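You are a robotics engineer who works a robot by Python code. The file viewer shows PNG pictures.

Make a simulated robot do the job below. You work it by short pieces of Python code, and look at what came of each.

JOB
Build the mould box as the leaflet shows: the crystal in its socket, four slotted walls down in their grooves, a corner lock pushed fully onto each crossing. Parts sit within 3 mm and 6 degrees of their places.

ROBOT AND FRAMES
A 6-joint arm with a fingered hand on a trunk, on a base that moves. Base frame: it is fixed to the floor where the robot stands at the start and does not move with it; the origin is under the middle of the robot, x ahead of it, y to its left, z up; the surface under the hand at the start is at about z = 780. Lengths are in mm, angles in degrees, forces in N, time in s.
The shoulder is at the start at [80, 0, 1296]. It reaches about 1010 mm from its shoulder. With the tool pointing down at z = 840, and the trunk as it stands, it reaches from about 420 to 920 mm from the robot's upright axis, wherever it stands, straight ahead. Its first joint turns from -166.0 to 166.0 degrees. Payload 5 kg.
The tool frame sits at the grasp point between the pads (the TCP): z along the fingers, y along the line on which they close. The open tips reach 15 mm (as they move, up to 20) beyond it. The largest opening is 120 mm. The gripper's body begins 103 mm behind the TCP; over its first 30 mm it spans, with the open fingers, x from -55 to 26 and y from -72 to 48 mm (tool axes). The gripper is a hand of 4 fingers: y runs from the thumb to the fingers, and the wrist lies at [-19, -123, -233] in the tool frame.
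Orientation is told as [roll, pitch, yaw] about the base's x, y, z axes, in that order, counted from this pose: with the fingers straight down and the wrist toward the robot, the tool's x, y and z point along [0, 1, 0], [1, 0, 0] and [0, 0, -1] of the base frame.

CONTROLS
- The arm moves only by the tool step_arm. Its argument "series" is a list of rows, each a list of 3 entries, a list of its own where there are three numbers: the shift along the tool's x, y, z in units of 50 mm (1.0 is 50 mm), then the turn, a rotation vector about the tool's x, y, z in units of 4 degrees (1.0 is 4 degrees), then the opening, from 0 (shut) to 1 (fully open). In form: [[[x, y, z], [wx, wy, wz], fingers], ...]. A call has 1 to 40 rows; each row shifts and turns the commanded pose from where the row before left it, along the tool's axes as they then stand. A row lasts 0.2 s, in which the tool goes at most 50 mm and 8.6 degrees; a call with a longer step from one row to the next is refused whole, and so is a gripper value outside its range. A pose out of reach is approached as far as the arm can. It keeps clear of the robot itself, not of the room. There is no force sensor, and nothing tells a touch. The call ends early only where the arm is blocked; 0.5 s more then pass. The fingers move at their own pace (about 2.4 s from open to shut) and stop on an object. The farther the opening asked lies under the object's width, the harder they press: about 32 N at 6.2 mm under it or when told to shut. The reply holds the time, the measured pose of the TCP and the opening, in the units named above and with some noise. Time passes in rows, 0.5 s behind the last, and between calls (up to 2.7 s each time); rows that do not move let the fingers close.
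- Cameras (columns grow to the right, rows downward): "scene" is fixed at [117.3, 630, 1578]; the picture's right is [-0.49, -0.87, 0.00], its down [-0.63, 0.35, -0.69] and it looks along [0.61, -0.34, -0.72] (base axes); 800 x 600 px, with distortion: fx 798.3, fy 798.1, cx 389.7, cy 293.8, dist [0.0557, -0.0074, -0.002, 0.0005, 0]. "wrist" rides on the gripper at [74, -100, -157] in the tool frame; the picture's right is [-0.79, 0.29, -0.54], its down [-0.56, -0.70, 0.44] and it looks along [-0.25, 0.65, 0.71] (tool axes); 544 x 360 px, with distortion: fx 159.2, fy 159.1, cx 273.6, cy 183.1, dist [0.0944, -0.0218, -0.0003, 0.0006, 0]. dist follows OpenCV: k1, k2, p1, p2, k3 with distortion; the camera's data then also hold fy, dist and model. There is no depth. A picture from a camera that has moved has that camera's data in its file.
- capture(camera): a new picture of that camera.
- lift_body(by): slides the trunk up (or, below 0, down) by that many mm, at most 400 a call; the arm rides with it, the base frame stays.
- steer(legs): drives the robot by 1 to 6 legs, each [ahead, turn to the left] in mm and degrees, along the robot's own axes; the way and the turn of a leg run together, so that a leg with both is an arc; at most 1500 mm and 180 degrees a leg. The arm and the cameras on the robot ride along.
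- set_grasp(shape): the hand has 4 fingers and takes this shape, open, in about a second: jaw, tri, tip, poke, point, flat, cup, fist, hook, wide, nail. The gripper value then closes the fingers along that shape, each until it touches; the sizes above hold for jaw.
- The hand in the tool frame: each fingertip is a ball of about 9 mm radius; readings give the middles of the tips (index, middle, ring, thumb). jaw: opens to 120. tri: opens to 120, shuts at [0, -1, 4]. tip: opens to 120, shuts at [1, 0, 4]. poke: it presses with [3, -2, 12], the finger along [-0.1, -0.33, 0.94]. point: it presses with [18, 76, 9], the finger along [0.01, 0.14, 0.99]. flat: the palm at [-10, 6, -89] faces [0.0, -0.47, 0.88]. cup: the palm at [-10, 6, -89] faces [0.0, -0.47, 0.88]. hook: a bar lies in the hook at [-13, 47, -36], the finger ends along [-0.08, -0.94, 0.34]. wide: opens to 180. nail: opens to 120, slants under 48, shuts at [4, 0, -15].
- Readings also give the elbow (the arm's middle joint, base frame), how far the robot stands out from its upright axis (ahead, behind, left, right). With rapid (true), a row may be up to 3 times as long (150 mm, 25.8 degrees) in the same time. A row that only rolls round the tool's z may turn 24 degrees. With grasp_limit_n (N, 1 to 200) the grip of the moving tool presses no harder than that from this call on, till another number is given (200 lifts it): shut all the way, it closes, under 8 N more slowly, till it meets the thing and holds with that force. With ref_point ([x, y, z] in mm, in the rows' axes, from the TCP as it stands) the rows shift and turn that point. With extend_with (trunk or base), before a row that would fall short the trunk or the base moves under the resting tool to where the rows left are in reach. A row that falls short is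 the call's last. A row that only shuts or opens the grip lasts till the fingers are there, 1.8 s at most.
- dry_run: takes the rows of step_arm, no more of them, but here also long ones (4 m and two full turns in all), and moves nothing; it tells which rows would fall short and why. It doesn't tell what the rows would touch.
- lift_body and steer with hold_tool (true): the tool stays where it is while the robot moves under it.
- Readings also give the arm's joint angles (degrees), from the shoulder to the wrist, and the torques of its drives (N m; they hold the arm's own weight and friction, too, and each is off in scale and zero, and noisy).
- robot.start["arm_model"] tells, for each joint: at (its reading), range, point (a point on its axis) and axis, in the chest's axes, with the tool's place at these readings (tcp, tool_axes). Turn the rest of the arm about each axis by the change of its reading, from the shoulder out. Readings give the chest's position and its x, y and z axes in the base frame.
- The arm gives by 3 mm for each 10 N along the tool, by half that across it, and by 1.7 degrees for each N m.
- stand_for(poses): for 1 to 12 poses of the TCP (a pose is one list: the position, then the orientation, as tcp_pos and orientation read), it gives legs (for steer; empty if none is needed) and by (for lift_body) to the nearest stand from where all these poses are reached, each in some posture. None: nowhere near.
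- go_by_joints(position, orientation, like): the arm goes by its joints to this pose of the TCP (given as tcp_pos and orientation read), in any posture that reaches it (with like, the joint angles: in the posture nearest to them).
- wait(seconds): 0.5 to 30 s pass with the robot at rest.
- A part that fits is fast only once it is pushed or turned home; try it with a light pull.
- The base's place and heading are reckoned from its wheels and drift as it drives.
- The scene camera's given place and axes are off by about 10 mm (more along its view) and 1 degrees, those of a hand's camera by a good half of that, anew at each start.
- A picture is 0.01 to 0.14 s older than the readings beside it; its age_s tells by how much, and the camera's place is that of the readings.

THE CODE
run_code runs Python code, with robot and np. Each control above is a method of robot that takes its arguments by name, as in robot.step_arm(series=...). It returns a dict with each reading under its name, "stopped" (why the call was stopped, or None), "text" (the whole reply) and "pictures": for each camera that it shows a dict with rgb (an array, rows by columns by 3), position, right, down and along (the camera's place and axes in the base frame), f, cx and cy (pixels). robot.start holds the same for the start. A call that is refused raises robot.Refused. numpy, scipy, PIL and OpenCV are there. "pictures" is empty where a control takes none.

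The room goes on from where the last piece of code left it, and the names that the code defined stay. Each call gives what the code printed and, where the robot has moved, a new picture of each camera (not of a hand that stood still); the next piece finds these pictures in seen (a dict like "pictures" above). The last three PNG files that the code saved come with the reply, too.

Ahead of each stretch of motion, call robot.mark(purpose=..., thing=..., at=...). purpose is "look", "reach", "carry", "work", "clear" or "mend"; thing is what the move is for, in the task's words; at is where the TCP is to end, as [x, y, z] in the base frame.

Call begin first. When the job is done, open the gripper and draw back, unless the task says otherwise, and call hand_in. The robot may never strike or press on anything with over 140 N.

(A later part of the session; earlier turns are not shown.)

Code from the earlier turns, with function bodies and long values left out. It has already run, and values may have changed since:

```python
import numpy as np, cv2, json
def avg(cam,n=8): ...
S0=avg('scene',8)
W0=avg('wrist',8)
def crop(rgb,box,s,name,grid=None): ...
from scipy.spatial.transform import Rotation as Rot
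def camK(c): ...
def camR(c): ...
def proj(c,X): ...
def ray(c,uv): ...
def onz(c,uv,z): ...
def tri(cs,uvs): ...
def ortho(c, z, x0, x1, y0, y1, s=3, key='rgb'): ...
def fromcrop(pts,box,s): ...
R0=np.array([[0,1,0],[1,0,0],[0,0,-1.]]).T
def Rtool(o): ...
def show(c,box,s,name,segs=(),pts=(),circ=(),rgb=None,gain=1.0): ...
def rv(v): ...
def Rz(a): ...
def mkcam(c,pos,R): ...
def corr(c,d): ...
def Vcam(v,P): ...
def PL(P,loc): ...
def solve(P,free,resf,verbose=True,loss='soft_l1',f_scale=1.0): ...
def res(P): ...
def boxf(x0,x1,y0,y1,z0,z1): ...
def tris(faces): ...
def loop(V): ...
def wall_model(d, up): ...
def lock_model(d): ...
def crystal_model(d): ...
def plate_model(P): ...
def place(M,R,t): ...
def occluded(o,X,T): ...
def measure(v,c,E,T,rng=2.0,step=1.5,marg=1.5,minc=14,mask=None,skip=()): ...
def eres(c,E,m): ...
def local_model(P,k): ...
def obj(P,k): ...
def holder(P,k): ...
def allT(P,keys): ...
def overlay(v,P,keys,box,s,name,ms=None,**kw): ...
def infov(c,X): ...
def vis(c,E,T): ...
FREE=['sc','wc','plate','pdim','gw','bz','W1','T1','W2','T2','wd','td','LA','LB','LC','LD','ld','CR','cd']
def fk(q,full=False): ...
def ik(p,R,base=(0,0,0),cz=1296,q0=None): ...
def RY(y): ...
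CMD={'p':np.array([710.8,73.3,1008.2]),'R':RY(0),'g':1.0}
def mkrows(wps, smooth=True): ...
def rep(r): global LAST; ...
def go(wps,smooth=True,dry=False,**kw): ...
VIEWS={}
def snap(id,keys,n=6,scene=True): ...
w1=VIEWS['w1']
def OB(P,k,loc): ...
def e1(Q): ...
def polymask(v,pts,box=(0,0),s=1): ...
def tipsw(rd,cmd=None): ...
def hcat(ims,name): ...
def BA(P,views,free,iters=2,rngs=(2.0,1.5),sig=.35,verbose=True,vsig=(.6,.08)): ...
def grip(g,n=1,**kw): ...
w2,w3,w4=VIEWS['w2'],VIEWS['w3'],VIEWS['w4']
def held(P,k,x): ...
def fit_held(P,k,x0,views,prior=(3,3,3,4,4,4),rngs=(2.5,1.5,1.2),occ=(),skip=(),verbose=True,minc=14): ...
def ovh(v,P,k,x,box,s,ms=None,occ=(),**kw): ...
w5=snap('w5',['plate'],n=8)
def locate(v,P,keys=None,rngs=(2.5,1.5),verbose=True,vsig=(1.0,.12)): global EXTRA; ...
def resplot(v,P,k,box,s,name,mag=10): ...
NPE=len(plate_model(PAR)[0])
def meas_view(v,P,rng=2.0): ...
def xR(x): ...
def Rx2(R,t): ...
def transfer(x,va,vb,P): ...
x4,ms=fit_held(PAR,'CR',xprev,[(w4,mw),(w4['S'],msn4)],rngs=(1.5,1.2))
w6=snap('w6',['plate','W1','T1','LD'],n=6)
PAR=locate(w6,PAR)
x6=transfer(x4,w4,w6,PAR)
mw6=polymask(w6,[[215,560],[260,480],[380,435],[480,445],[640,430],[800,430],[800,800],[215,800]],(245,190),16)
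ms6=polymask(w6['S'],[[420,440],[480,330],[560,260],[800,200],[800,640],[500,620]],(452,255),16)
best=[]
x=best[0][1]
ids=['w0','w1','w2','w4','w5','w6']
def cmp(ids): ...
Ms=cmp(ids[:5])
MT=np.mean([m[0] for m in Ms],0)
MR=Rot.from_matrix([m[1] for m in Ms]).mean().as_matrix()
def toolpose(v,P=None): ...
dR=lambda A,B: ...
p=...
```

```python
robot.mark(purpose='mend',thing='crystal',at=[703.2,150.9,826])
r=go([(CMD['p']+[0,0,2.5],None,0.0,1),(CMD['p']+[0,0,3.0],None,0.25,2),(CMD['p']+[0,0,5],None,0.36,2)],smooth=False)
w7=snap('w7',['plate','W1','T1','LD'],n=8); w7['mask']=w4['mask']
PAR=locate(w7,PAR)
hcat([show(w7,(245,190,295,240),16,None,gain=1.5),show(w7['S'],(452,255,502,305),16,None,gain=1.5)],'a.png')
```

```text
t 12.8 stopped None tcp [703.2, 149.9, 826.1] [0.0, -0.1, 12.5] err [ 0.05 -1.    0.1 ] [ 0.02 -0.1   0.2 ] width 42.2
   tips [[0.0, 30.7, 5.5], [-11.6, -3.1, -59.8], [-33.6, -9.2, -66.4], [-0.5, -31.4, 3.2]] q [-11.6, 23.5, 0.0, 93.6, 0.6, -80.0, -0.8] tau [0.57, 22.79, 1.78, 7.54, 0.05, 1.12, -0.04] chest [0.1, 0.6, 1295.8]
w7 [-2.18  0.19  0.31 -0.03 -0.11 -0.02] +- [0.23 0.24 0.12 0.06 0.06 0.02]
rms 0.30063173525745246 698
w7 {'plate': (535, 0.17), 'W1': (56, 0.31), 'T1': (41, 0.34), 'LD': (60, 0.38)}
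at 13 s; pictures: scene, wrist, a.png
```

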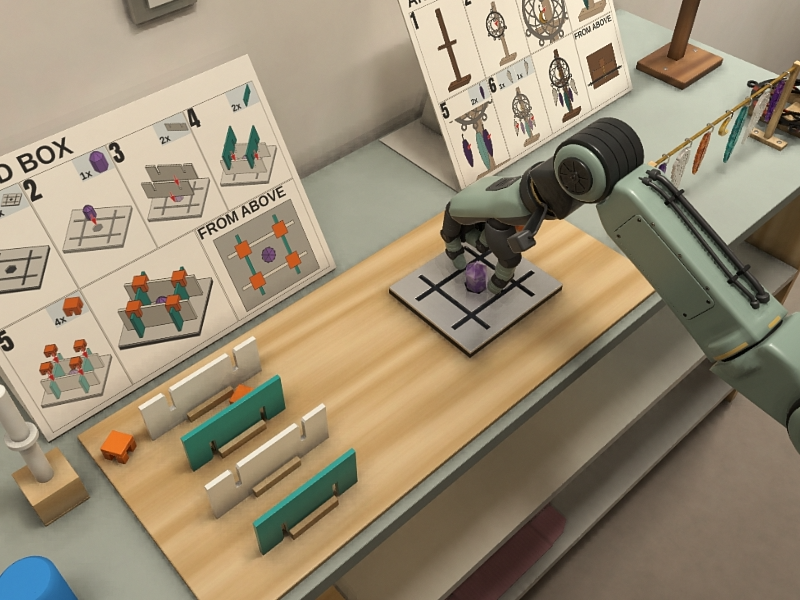

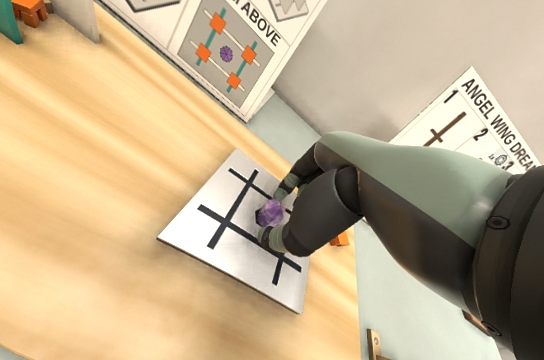

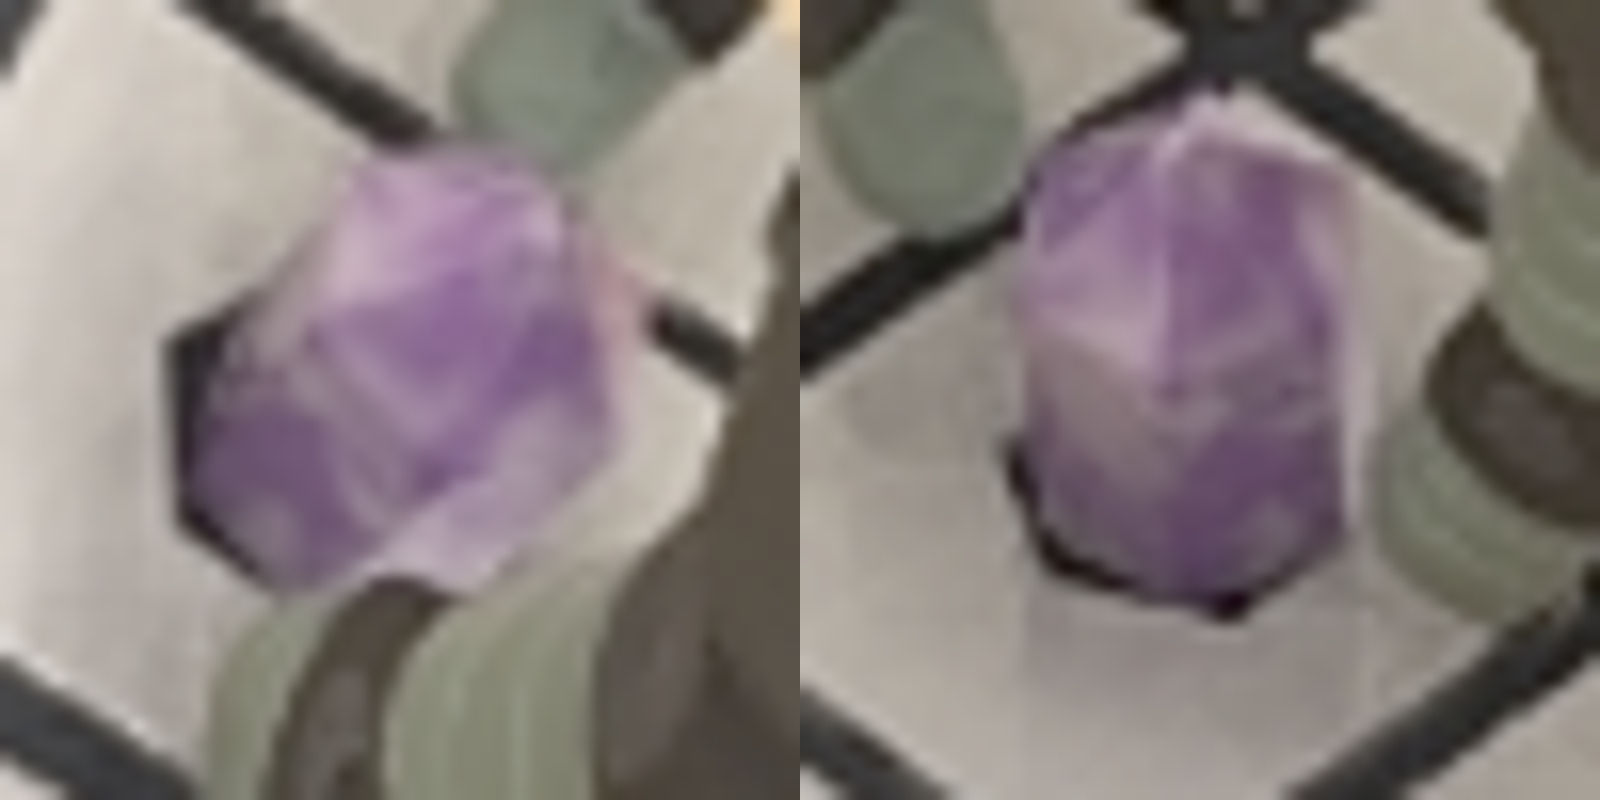

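```python
mw7=polymask(w7,[[200,650],[270,580],[390,560],[480,580],[590,530],[800,400],[800,800],[200,800]],(245,190),16)
best=[]
for z in (800,803):
 for yaw in (-15,-10):
  for tx,ty in ((-8,0),(-8,-5),(-5,-8)):
    x,ms=fit_held(PAR,'CR',[705-(z-802)*.75,150+(z-802)*.45,z,tx,ty,yaw],[(w7,mw7),(w7['S'],None)],prior=(3,3,3,8,8,15),rngs=(2,1.5,1.2),verbose=False,skip=range(6),minc=10)
    E=held(PAR,'CR',x)[0]; r_=np.concatenate([eres(Vcam(v,PAR),E,m) for v,m in zip((w7,w7['S']),ms)])
    best.append((np.sum(np.exp(-.5*(r_/.4)**2)),x))
best.sort(key=lambda b:-b[0])
for b in best[:8]: print(b)
x=best[0][1]
hcat([ovh(w7,PAR,'CR',x,(245,190,295,240),16,gain=1.5),ovh(w7['S'],PAR,'CR',x,(452,255,502,305),16,gain=1.5)],'a.png')
E=held(PAR,'CR',x)[0]; V=E[:6,0]; print((V-PAR['plate'][:3])@Rz(PAR['plate'][3]))
hcat([overlay(S0,PAR,['plate'],(456,265,496,305),20,None,gain=1.5),show(S0,(456,265,496,305),20,None,gain=2.2)],'b.png')
hcat([show(w1,(310,285,345,325),20,None,gain=2.2),show(W0,(165,210,205,250),20,None,gain=1.5)],'c.png')
```

```text
(np.float64(198.92366995702514), array([705.55, 148.07, 802.3 ,  -9.1 ,  -5.55, -12.65]))
(np.float64(196.88185917118645), array([705.82, 148.19, 802.05,  -8.82,  -5.56, -11.77]))
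(np.float64(196.86435741585808), array([705.9 , 148.12, 802.31,  -9.  ,  -5.93, -12.18]))
(np.float64(196.57348653134864), array([705.72, 148.1 , 802.78,  -9.15,  -6.28, -12.71]))
(np.float64(196.37478016706729), array([705.82, 148.19, 802.57,  -9.03,  -6.11, -12.29]))
(np.float64(195.90762637691677), array([705.59, 148.19, 803.46,  -9.04,  -6.9 , -13.25]))
(np.float64(193.85975873509872), array([706.1 , 148.19, 801.94,  -8.8 ,  -5.69, -11.72]))
(np.float64(186.32247013723384), array([705.64, 148.24, 803.49,  -8.98,  -7.03, -12.77]))
[[ 15.11  -1.17   0.26]
 [  6.35  10.29  -2.11]
 [ -8.16   8.51  -2.18]
 [-13.91  -4.74   0.13]
 [ -5.14 -16.2    2.5 ]
 [  9.37 -14.41   2.57]]
at 13 s; pictures: a.png, b.png, c.png
```

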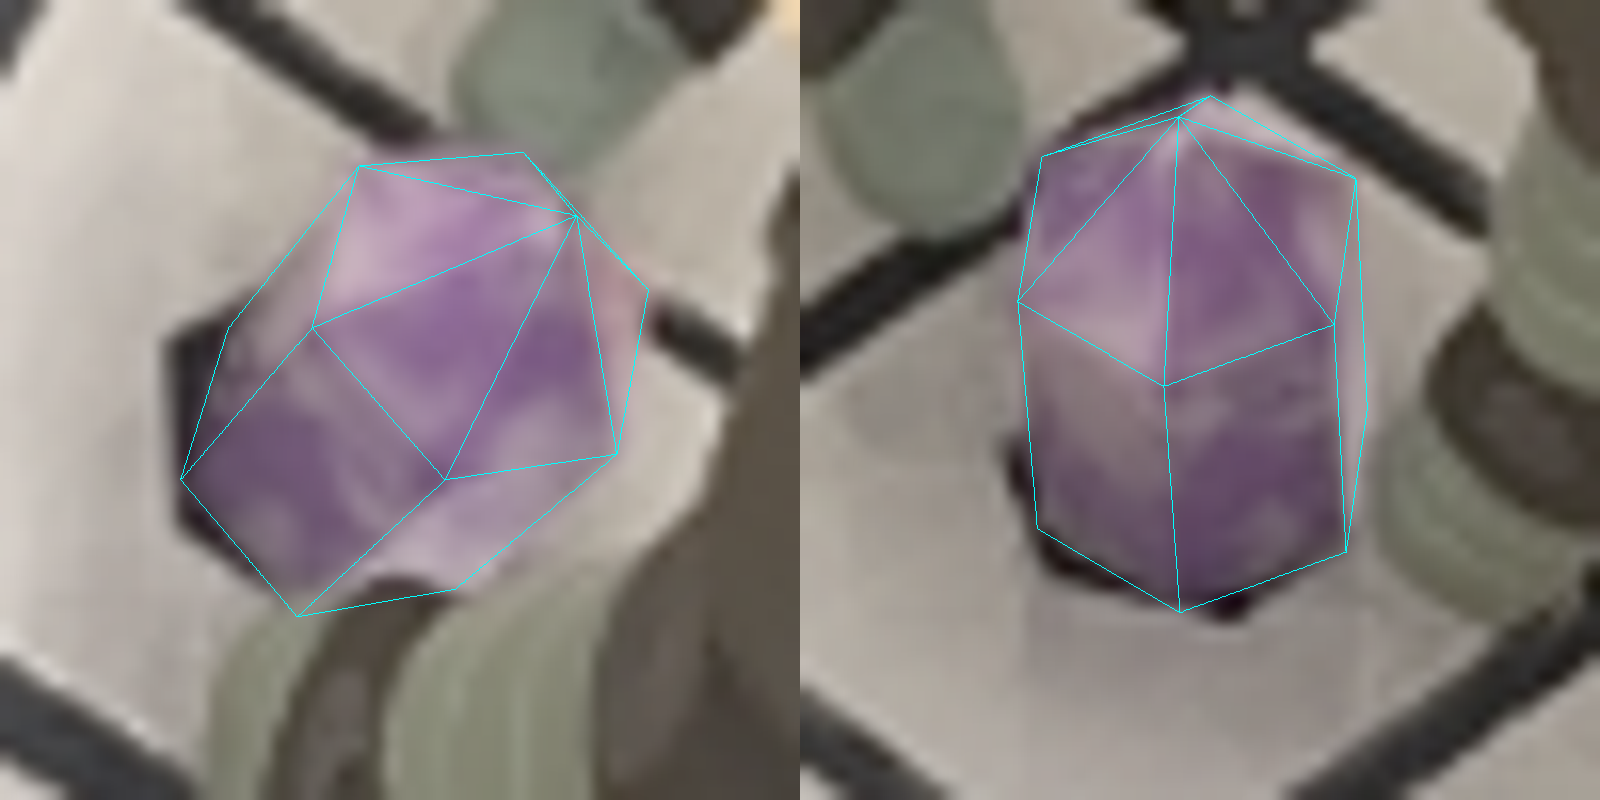

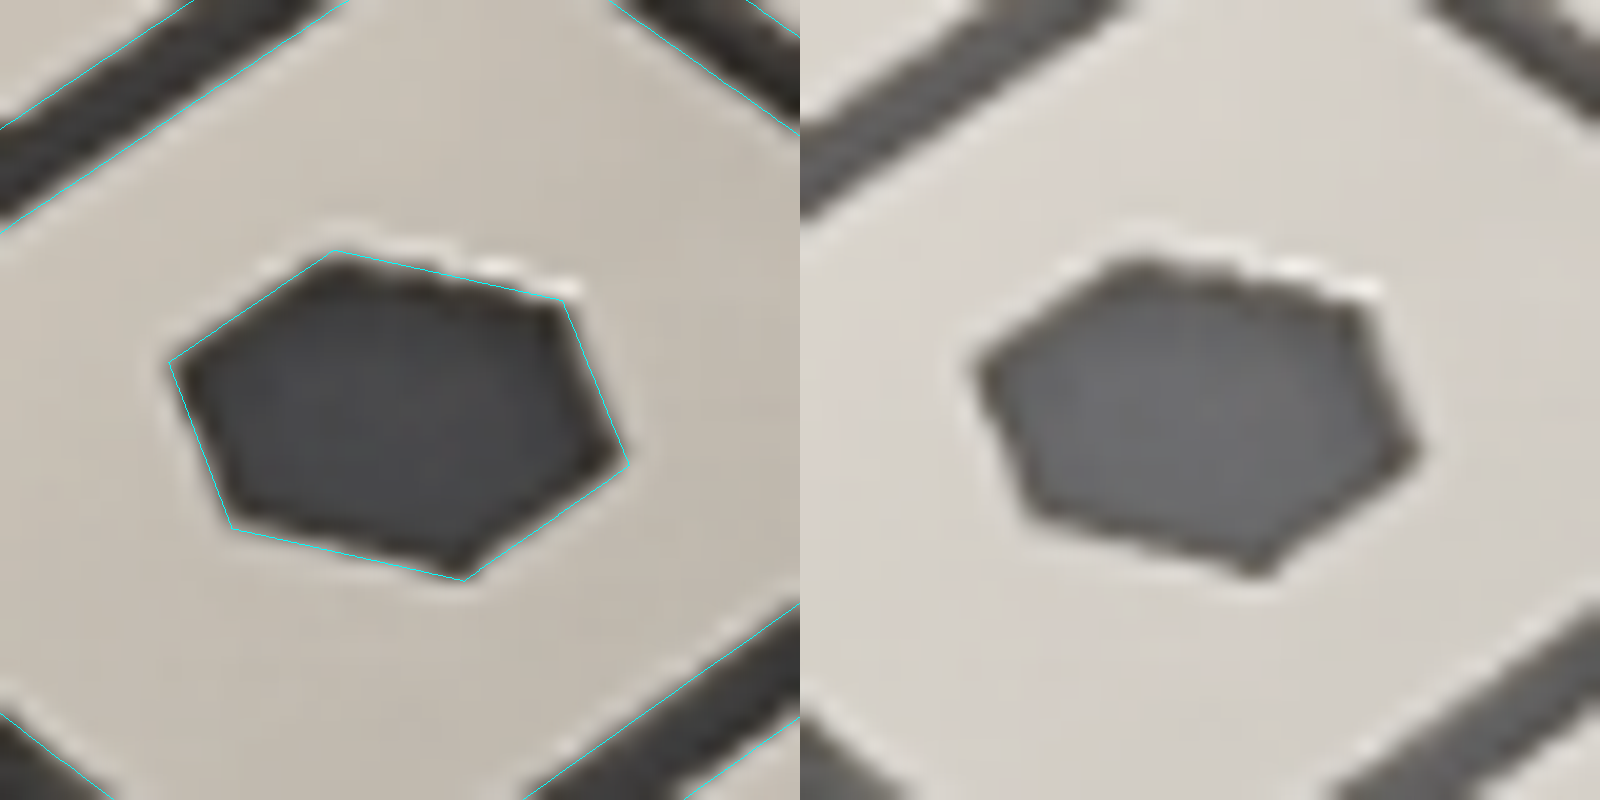

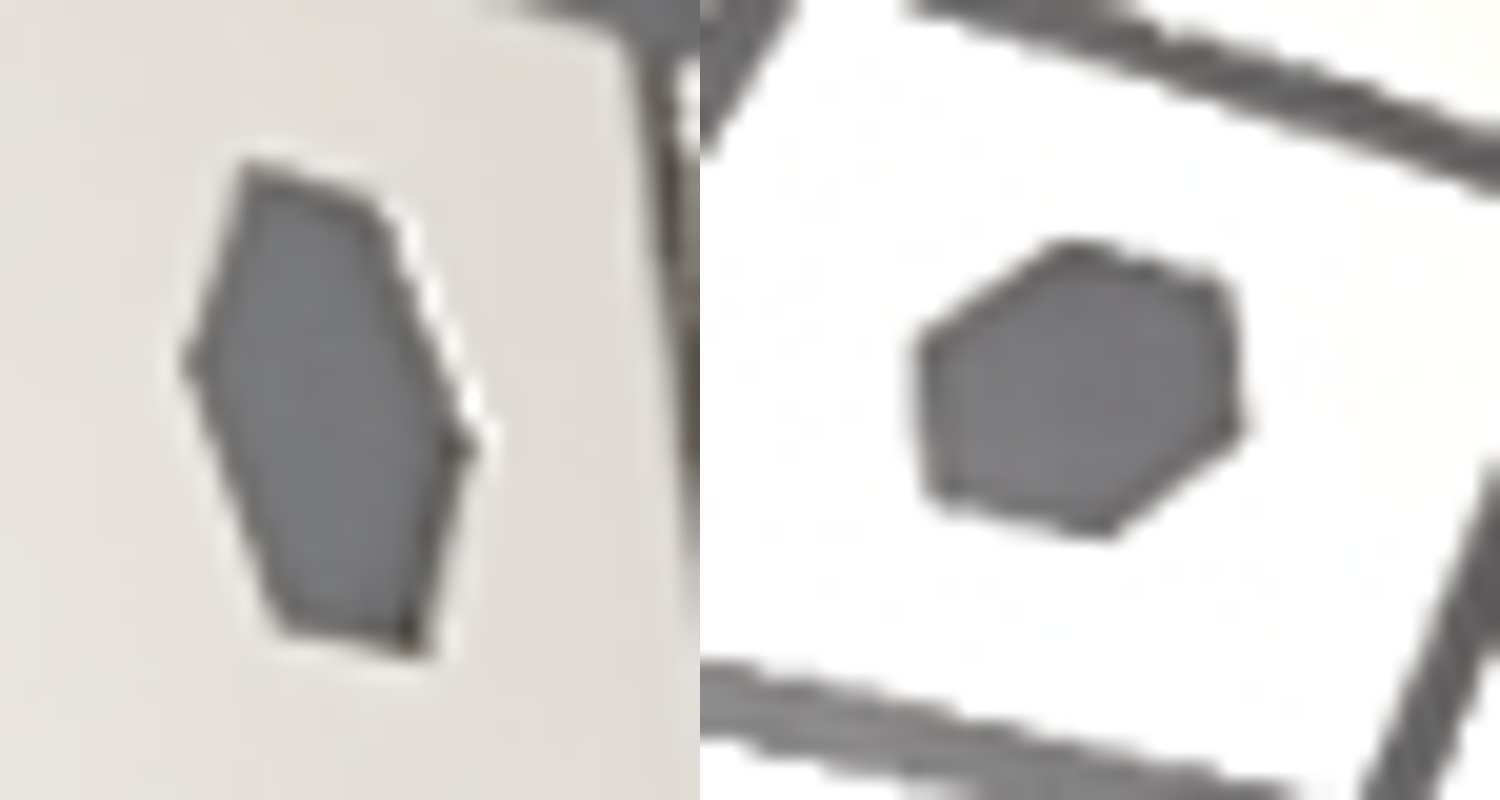

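```python
x7=np.array([705.7,148.15,802.4,-9.0,-5.8,-12.4])
Rc=xR(x7)@Rz(60); Rh=Rc@R0
off=np.array([-0.5,1.5,25.0])   # crystal foot in the tool frame
pg=x7[:3]-Rh@off; print(pg,Rot.from_matrix(Rc).as_euler('xyz',degrees=True))
robot.mark(purpose='mend',thing='crystal',at=pg.round(1).tolist())
wp=[(pg,Rh,0.36,6)]
go(wp,dry=True); r=go(wp)
w8=snap('w8',['plate'],n=8); w8['mask']=w4['mask']; w8['occ']=['plate']
PAR=locate(w8,PAR,rngs=(3,2,1.5))
p,R=toolpose(w8); print(p-CMD['p'],dR(R,CMD['R']))
hcat([ovh(w8,PAR,'CR',x7,(245,190,295,240),16,gain=1.5),ovh(w8['S'],PAR,'CR',x7,(452,255,502,305),16,gain=1.5)],'a.png')
```

```text
[702.7  151.74 827.01] [-9.55  4.87 47.19]
7 every row is in reach
fingertips at the last pose, as now bent (base frame): [[724.0, 173.0, 819.0], [705.0, 153.0, 888.0], [716.0, 135.0, 898.0], [682.0, 128.0, 827.0]]
t 14.7 stopped None tcp [702.8, 151.7, 827.2] [-9.6, 5.0, 47.2] err [ 0.1  -0.04  0.19] [-0.13  0.05  0.01] width 43.6
   tips [[0.0, 30.7, 5.5], [-10.9, -3.7, -55.8], [-32.5, -8.9, -65.1], [-0.5, -31.4, 3.2]] q [-9.5, 27.9, 0.0, 88.4, 12.8, -85.5, -38.9] tau [0.54, 23.55, 2.22, 7.09, 0.39, 0.85, -0.06] chest [0.0, 0.6, 1295.8]
w8 [ 0.74  0.89  0.11 -0.12  0.02  0.02] +- [0.33 0.31 0.14 0.08 0.09 0.05]
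rms 0.3485451845992006 558
w8 {'plate': (552, 0.23)}
[-0.09 -1.37 -0.23] [-0.2  -0.01  0.09]
at 15 s; pictures: scene, wrist, a.png
```

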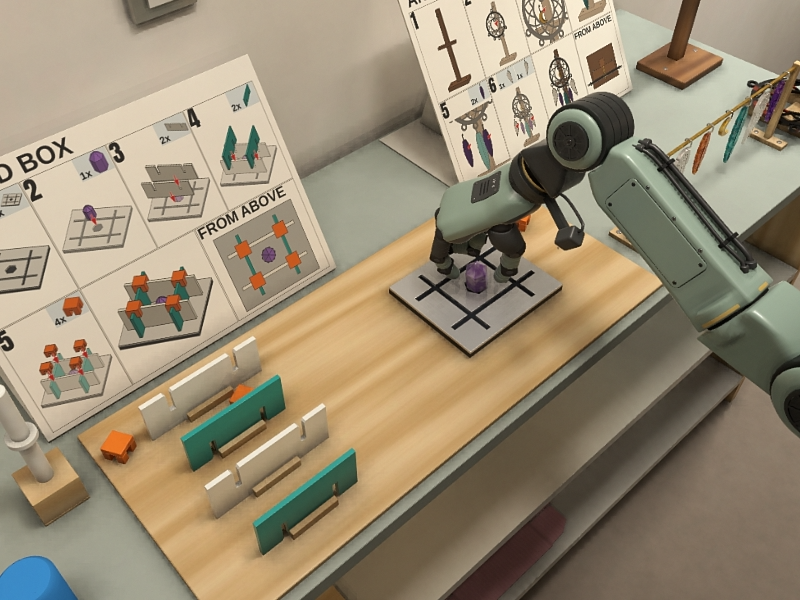

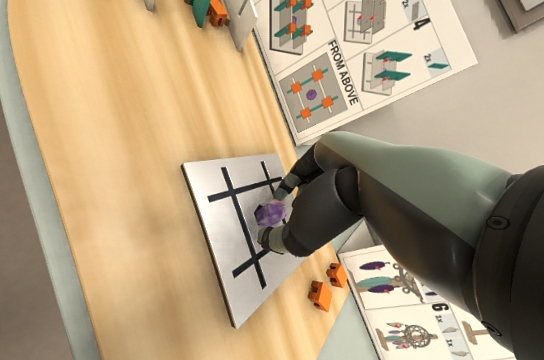

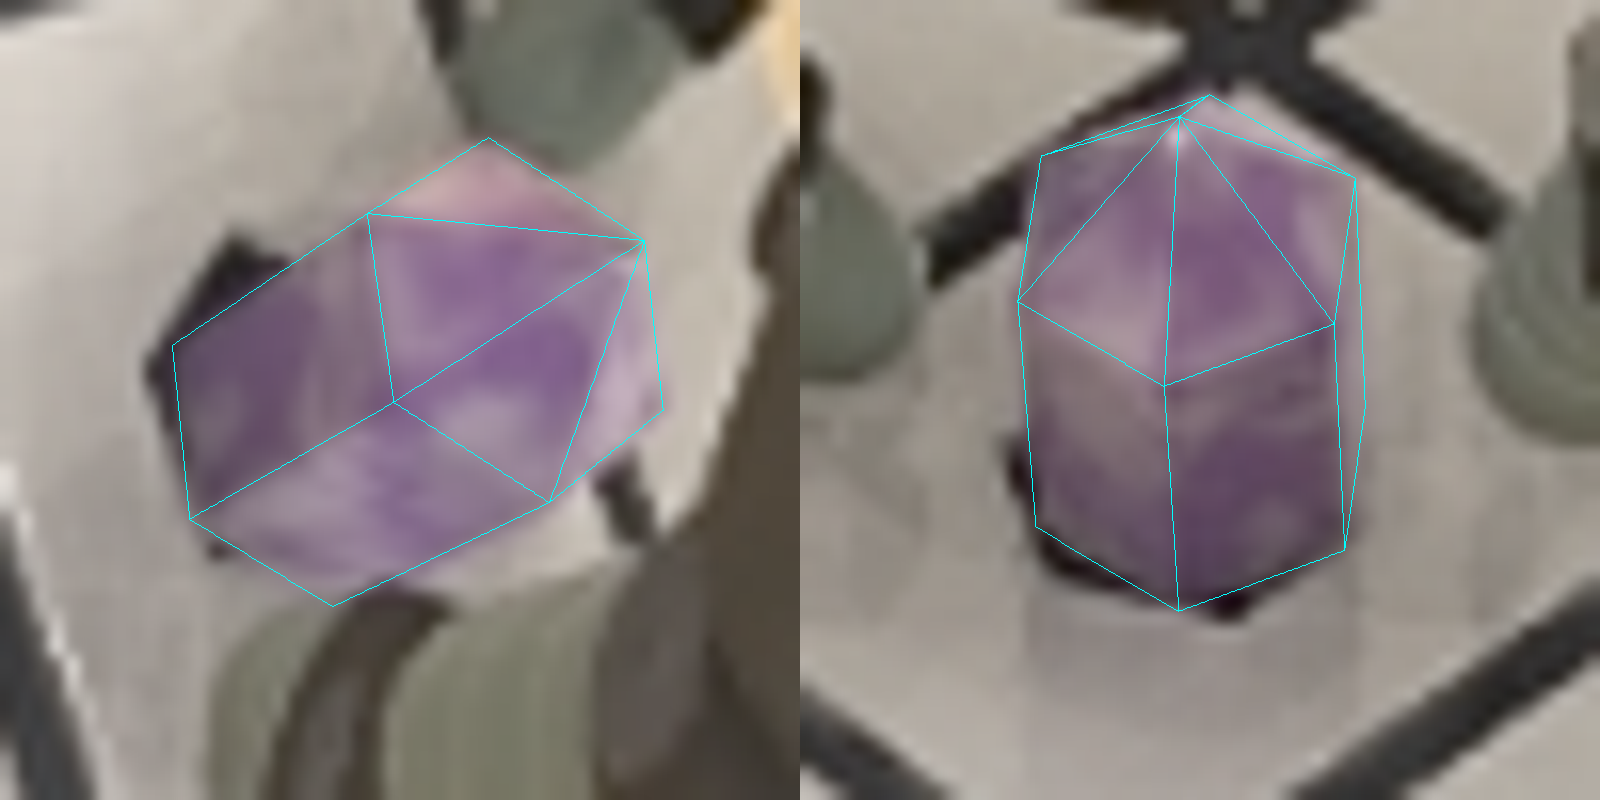

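```python
allv=[VIEWS[i] for i in ['w0','w1','w2','w3','w4','w5','w6','w7','w8']]
for v in allv: v.setdefault('pos0',v['position'].copy())
MR0=Rot.from_matrix([Rtool(v['rd']['orientation']).T@camR(v) for v in allv]).mean().as_matrix()
def rawtool(v):
    R=camR(v)@MR0.T; pf=fk(v['rd']['joint angles'])[0]+v['rd']['chest position']
    return R,np.array(v['rd']['tcp_pos']),pf
A=np.array([rawtool(v)[0].T@(v['pos0']-rawtool(v)[1]) for v in allv]); print('mount',A.mean(0),A.std(0))
B=np.array([rawtool(v)[1]-rawtool(v)[2] for v in allv]); print('read-fk',B.mean(0),B.std(0))
MT0=np.array([73.7,-100,-156.8])
C=np.array([v['pos0']-rawtool(v)[0]@MT0-rawtool(v)[2] for v in allv]); print('cam-fk',C.mean(0),C.std(0))
def setprior(v):
    v.setdefault('pos0',v['position'].copy()); R,pr,pf=rawtool(v)
    v['position']=(v['pos0']-R@MT0+pr+2*(pf+[0,0,.3]))/4+R@MT0
for v in allv: setprior(v)
def toolpose(v,P=None):
    P=PAR if P is None else P
    c=Vcam(v,P); Rm=MR0@rv(P['wc'][3:]); tm=MT0+MR0@P['wc'][:3]; R=camR(c)@Rm.T; return c['position']-R@tm,R
w8['keys']=['plate','LA','LB','W1','T1','W2','LD']; w8['occ']=w8['keys']
PAR['CX']=x7.copy()
_obj=obj
def obj(P,k):
    if k=='CX': return held(P,'CR',P['CX'])
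    return _obj(P,k)
def addview(v,keys,mask,id=None):
    q=dict(v); q['keys']=keys; q['occ']=keys; q['mask']=mask; return q
NOB=True
def meas_view(v,P,rng=2.0):
    c=Vcam(v,P); T=allT(P,v.get('occ',v['keys'])); 
    v['m']={k:measure(v,c,obj(P,k)[0],T,rng=rng,mask=v.get('mask'),skip=range(NPE-4,NPE) if k=='plate' else (range(6) if k=='CX' else ())) for k in v['keys']}
mw8=polymask(w8,[[200,650],[270,590],[390,575],[480,590],[590,550],[800,400],[800,800],[200,800]],(245,190),16)
xv=[addview(w7,['CX'],mw7),addview(w8,['CX'],mw8),addview(w7['S'],['CX'],None),addview(w8['S'],['CX'],None)]
PAR=BA(PAR,[S0,W0,w1,w2,w4,w5,w7,w8]+xv,FREE+['CX','w0','w1','w2','w4','w5','w7','w8'],iters=2,rngs=(2,1.3),vsig=(.4,.06))
x=PAR['CX']; E=held(PAR,'CR',x)[0]; V=E[:6,0]; print((V-PAR['plate'][:3])@Rz(PAR['plate'][3]))
for v in allv:
    p,R=toolpose(v); print(v['id'],p-v['cmd']['p'],dR(R,v['cmd']['R']))
hcat([ovh(w8,PAR,'CR',x,(245,190,295,240),16,gain=1.5),ovh(w8['S'],PAR,'CR',x,(452,255,502,305),16,gain=1.5)],'a.png')
```

```text
mount [  73.69  -99.36 -156.91] [0.8  0.61 0.92]
read-fk [ 0.02 -0.02  0.51] [0.42 0.83 0.54]
cam-fk [0.61 0.01 0.61] [0.66 0.91 0.98]
sc [-0.42  4.59 25.45 -0.24  1.12  1.85] +- [1.89 1.1  1.91 0.06 0.1  0.09]
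wc [-1.19  4.1  -6.97 -0.02  0.75  0.09] +- [0.5  0.61 1.03 0.08 0.05 0.08]
plate [702.27 151.51 803.47  10.48] +- [0.58 0.44 0.96 0.11]
pdim [74.97 86.6  32.96 41.95 63.13 75.44] +- [0.12 0.14 0.06 0.07 0.16 0.17]
gw [ 3.46  3.49 15.56 11.  ] +- [0.02 0.03 0.1  0.3 ]
bz [790.45] +- [0.98]
W1 [720.05 522.46  10.59] +- [0.94 0.72 0.13]
T1 [656.35 510.53  10.59] +- [0.93 0.74 0.15]
W2 [592.52 498.39  10.59] +- [0.94 0.78 0.14]
T2 [528.8  486.49  10.65] +- [0.96 0.84 0.15]
wd [74.64 59.44  3.02 41.91  3.48 30.2 ] +- [0.15 0.17 0.03 0.11 0.06 0.25]
td [62.21 59.19  2.95 32.84  3.57 29.99] +- [0.14 0.22 0.03 0.13 0.11 0.53]
LA [838.89  25.29  16.18] +- [0.72 0.54 1.02]
LB [780.57  19.18  34.76] +- [0.67 0.53 0.67]
LC [708.3  630.35  41.24] +- [1.14 0.9  0.81]
LD [693.1  486.41  38.92] +- [0.88 0.7  0.25]
ld [12.67 19.85  3.84 13.  ] +- [0.04 0.14 0.11 1.  ]
CR [746.27 309.98  -0.87] +- [0.68 0.49 0.98]
cd [14.91 31.33 47.  ] +- [0.09 0.36 0.5 ]
CX [704.1  148.56 804.02  -9.02  -6.56 -12.74] +- [0.75 0.53 1.08 0.46 0.9  0.77]
w0 [ 0.21 -0.26 -0.34  0.04  0.02  0.01] +- [0.33 0.32 0.3  0.05 0.05 0.04]
w1 [-0.07 -0.26  0.1  -0.01  0.03 -0.03] +- [0.24 0.27 0.24 0.04 0.04 0.03]
w2 [ 0.28  0.68 -0.04  0.03 -0.08 -0.03] +- [0.25 0.26 0.23 0.04 0.04 0.03]
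w4 [-0.14 -0.29 -0.07  0.    0.06  0.01] +- [0.21 0.23 0.18 0.04 0.04 0.03]
w5 [ 0.16 -0.08  0.04 -0.    0.04  0.01] +- [0.21 0.22 0.18 0.04 0.04 0.03]
w7 [-0.29 -0.09 -0.04  0.03 -0.05 -0.02] +- [0.18 0.19 0.17 0.03 0.03 0.03]
w8 [ 0.07  0.2   0.18 -0.05  0.02  0.03] +- [0.23 0.26 0.19 0.03 0.04 0.03]
rms 0.31474245677489593 9238
scene {'plate': (711, 0.3), 'W1': (324, 0.24), 'T1': (290, 0.28), 'W2': (322, 0.22), 'T2': (298, 0.21), 'LA': (70, 0.24), 'LB': (69, 0.34), 'LC': (96, 0.21), 'LD': (26, 0.37), 'CR': (107, 0.46)}
w0 {'plate': (633, 0.13), 'LA': (18, 0.28), 'LB': (25, 0.26), 'CR': (90, 0.43)}
w1 {'plate': (554, 0.29), 'LA': (42, 0.33), 'LB': (55, 0.39), 'CR': (72, 0.52), 'W1': (305, 0.24), 'T1': (213, 0.17), 'W2': (49, 0.38), 'LD': (126, 0.38)}
w2 {'plate': (615, 0.24), 'LB': (67, 0.34), 'W1': (286, 0.23), 'T1': (120, 0.21), 'W2': (29, 0.54), 'LD': (155, 0.28)}
w4 {'plate': (518, 0.15), 'W1': (78, 0.33), 'T1': (50, 0.22), 'LD': (93, 0.33)}
w5 {'plate': (535, 0.15), 'W1': (56, 0.23), 'T1': (38, 0.33), 'LD': (74, 0.29)}
w7 {'plate': (535, 0.15), 'W1': (57, 0.27), 'T1': (43, 0.3), 'LD': (60, 0.36)}
w8 {'plate': (554, 0.21), 'LA': (63, 0.37), 'LB': (80, 0.29), 'W1': (82, 0.23), 'T1': (37, 0.32), 'W2': (12, 0.34), 'LD': (50, 0.33)}
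w7 {'CX': (93, 0.43)}
w8 {'CX': (82, 0.36)}
scene {'CX': (89, 0.47)}
scene {'CX': (88, 0.56)}
[[ 16.06  -1.45   0.86]
 [  7.19  10.24  -1.78]
 [ -7.62   8.45  -2.08]
 [-13.55  -5.03   0.25]
 [ -4.67 -16.73   2.89]
 [ 10.13 -14.94   3.19]]
w0 [ 0.07 -0.02  0.23] [ 0.   -0.04 -0.03]
w1 [ 1.22 -0.07  0.67] [ 0.02 -0.04 -0.12]
w2 [ 0.5   0.09 -0.29] [0.   0.02 0.19]
w3 [ 0.72  0.27 -0.3 ] [-0.02 -0.03  0.12]
w4 [-0.66  0.33  1.2 ] [ 0.07 -0.04  0.16]
w5 [-0.29 -0.3   0.68] [ 0.02 -0.05 -0.28]
w6 [0.03 0.15 1.77] [ 0.13 -0.22  0.26]
w7 [ 0.6  -0.43  0.27] [ 0.   -0.19  0.15]
w8 [0.07 0.23 0.2 ] [-0.1  -0.02  0.11]
at 15 s; pictures: a.png
```

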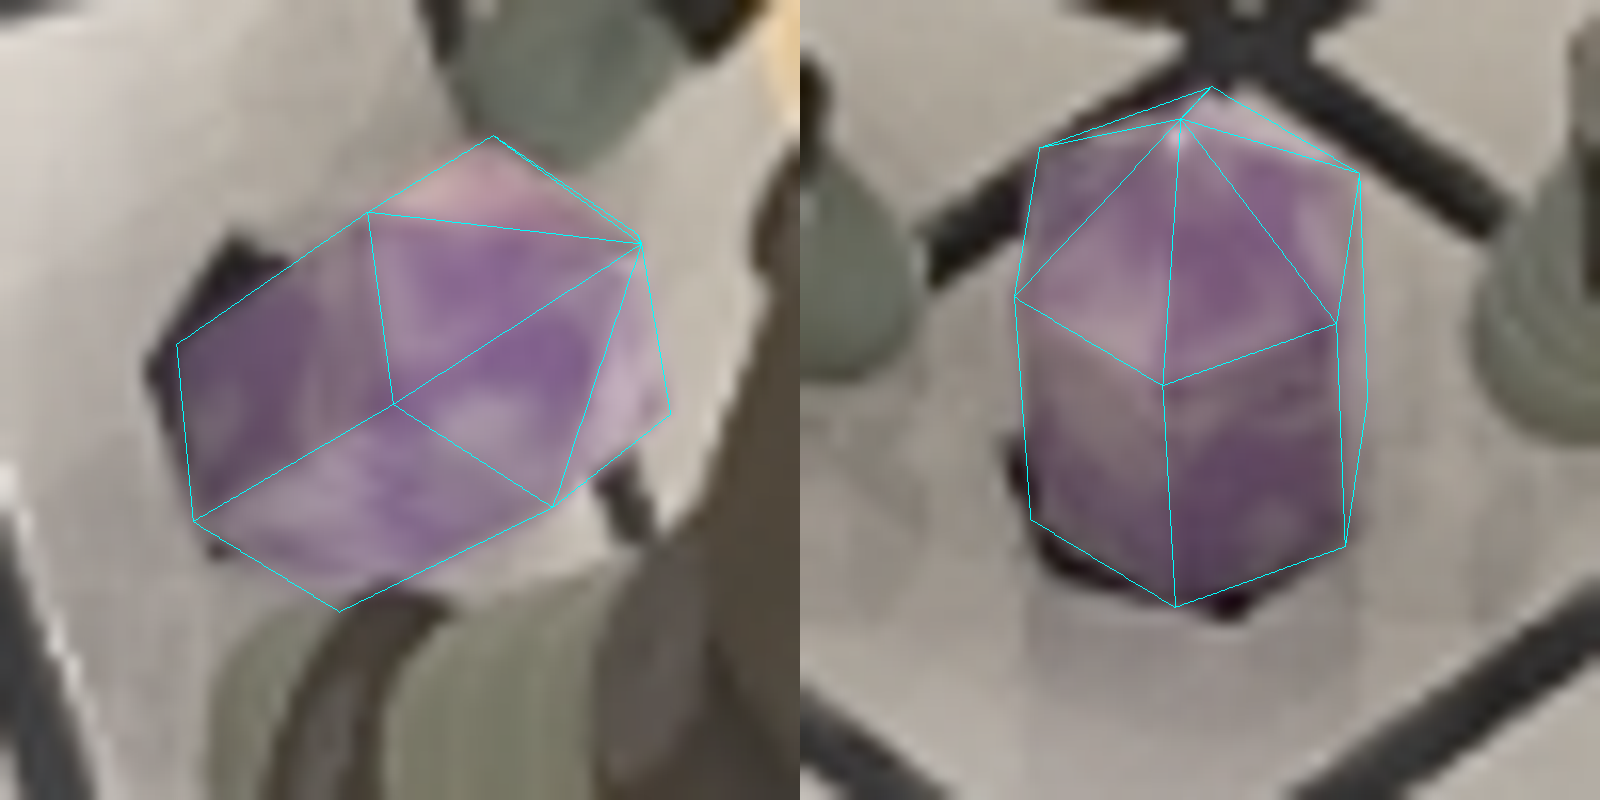

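```python
p,R=toolpose(w8); print('foot in tool',R.T@(PAR['CX'][:3]-p))
r=grip(0.0,n=2,grasp_limit_n=20)
def snap(id,keys,n=6,scene=True,mask=None):
    v=avg('wrist',n); v.update(kind='wrist',id=id,keys=keys,rd=LAST,cmd=dict(CMD)); VIEWS[id]=v; PAR[id]=np.zeros(6); setprior(v)
    v['mask']=w4['mask'] if mask is None else mask
    if scene:
        s=avg('scene',2); s.update(kind='scene',keys=keys,rd=LAST); v['S']=s
    return v
def loc(v,rngs=(2.5,1.3)):
    global PAR
    PAR=locate(v,PAR,rngs=rngs,vsig=(.45,.07)); p,R=toolpose(v); print('tool-cmd',p-v['cmd']['p'],dR(R,v['cmd']['R']))
w9=snap('w9',['plate','LA','LB','W1','T1','W2','LD'],n=8); loc(w9)
x=PAR['CX']
hcat([ovh(w9,PAR,'CR',x,(245,190,295,240),16,gain=1.5),ovh(w9['S'],PAR,'CR',x,(452,255,502,305),16,gain=1.5)],'a.png')
```

```text
foot in tool [ 0.65  0.4  23.46]
t 16.6 stopped None tcp [703.3, 151.7, 827.7] [-9.6, 4.9, 47.2] err [ 0.6  -0.04  0.69] [-0.06 -0.02  0.01] width 22.3
   tips [[0.6, 18.9, 5.0], [-10.4, -3.8, -64.2], [-33.1, -8.1, -73.2], [0.3, -21.6, 3.4]] q [-9.4, 27.9, 0.0, 88.4, 12.8, -85.4, -38.9] tau [0.3, 21.62, 1.94, 6.83, 0.38, 0.41, 0.03] chest [0.2, 0.6, 1295.8]
w9 [-0.06 -0.3   0.14 -0.04  0.03  0.03] +- [0.18 0.16 0.1  0.03 0.05 0.02]
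rms 0.31798601647772085 895
w9 {'plate': (557, 0.21), 'LA': (61, 0.29), 'LB': (80, 0.25), 'W1': (86, 0.33), 'T1': (37, 0.34), 'W2': (16, 0.28), 'LD': (52, 0.33)}
tool-cmd [0.74 0.26 0.61] [-0.03 -0.1   0.04]
at 17 s; pictures: scene, wrist, a.png
```

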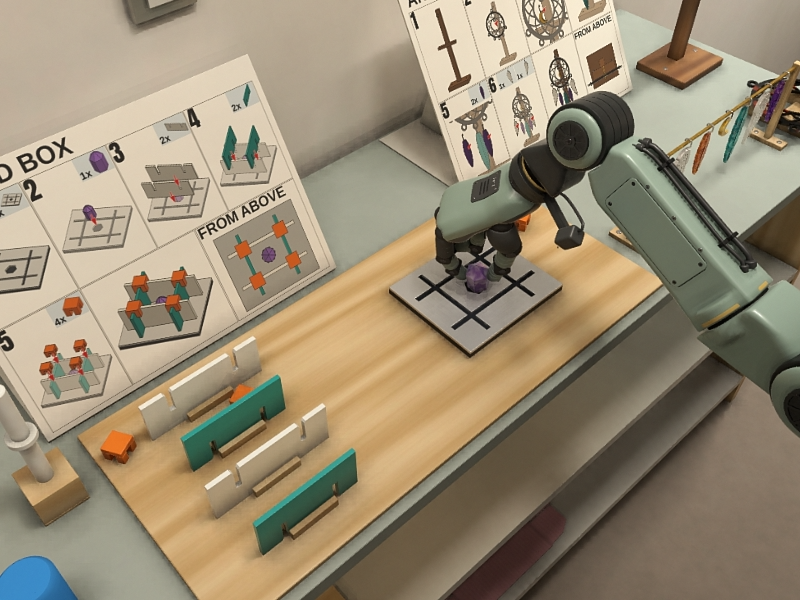

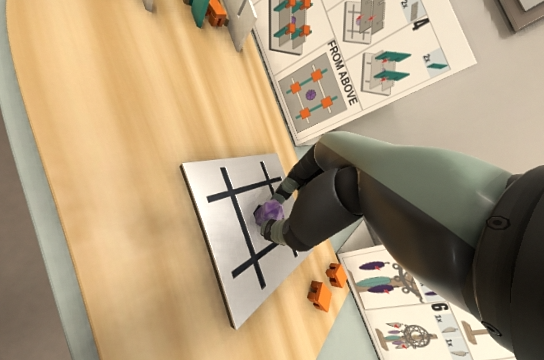

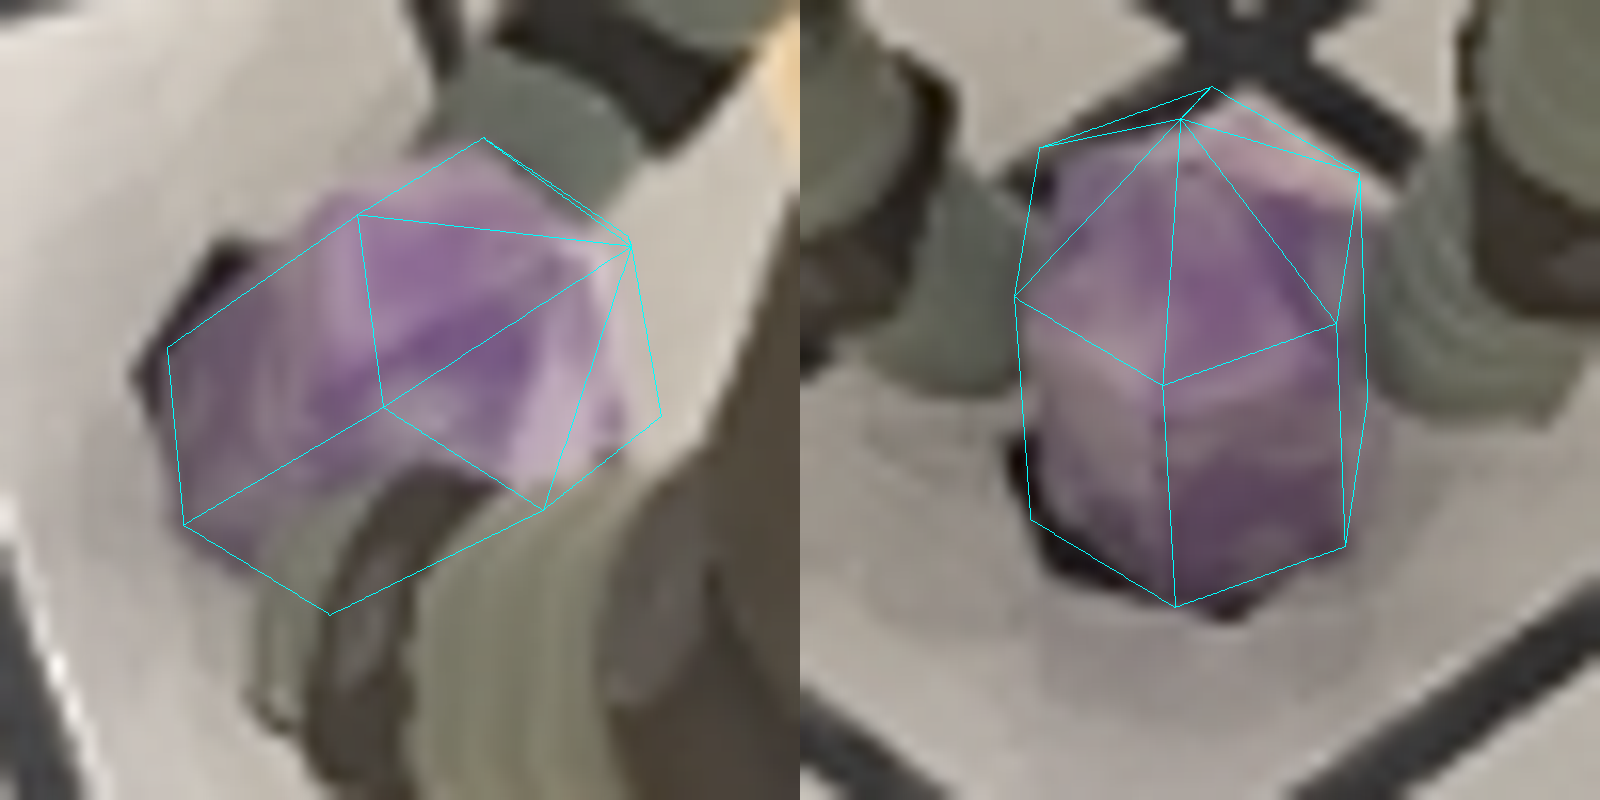

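```python
mw9=polymask(w9,[[235,600],[290,500],[410,450],[500,470],[600,460],[800,400],[800,800],[235,800]],(245,190),16)
def multi(P,k,x0s,views,skip=(),prior=(3,3,3,8,8,15),rngs=(2.5,1.5,1.2),occ=(),n=5,minc=10):
    best=[]
    for x0 in x0s:
        x,ms=fit_held(P,k,x0,views,prior=prior,rngs=rngs,verbose=False,skip=skip,minc=minc,occ=occ)
        E=held(P,k,x)[0]; r_=np.concatenate([eres(Vcam(v,P),E,m) for (v,_),m in zip(views,ms)])
        best.append((round(float(np.sum(np.exp(-.5*(r_/.4)**2))),1),x))
    best.sort(key=lambda b:-b[0])
    for b in best[:n]: print(b)
    return best[0][1]
x0s=[[704.5,147,804,tx,ty,yaw] for tx,ty in((-9,-12),(-12,-14),(-6,-15),(-10,-17)) for yaw in(-15,-8)]
x=multi(PAR,'CR',x0s,[(w9,mw9),(w9['S'],None)],skip=range(6))
E=held(PAR,'CR',x)[0]; V=E[:6,0]; print((V-PAR['plate'][:3])@Rz(PAR['plate'][3]))
hcat([ovh(w9,PAR,'CR',x,(245,190,295,240),16,gain=1.5),ovh(w9['S'],PAR,'CR',x,(452,255,502,305),16,gain=1.5)],'a.png')
hcat([show(w9,(245,190,295,240),16,None,gain=1.5),show(w9['S'],(452,255,502,305),16,None,gain=1.5)],'b.png')
```

```text
(194.6, array([702.38, 147.48, 804.09, -10.12, -11.07, -21.32]))
(190.7, array([702.74, 147.53, 803.87, -10.18, -11.26, -20.38]))
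(190.7, array([702.59, 147.36, 804.3 ,  -9.9 , -11.74, -21.76]))
(186.6, array([702.13, 147.56, 804.06, -10.16, -10.7 , -21.35]))
(126.3, array([703.96, 149.52, 803.11,  -5.94, -10.36, -13.98]))
[[ 14.24  -4.3    1.79]
 [  7.32   8.36  -1.98]
 [ -7.54   8.68  -3.15]
 [-15.49  -3.67  -0.54]
 [ -8.58 -16.33   3.23]
 [  6.29 -16.65   4.39]]
at 17 s; pictures: a.png, b.png
```

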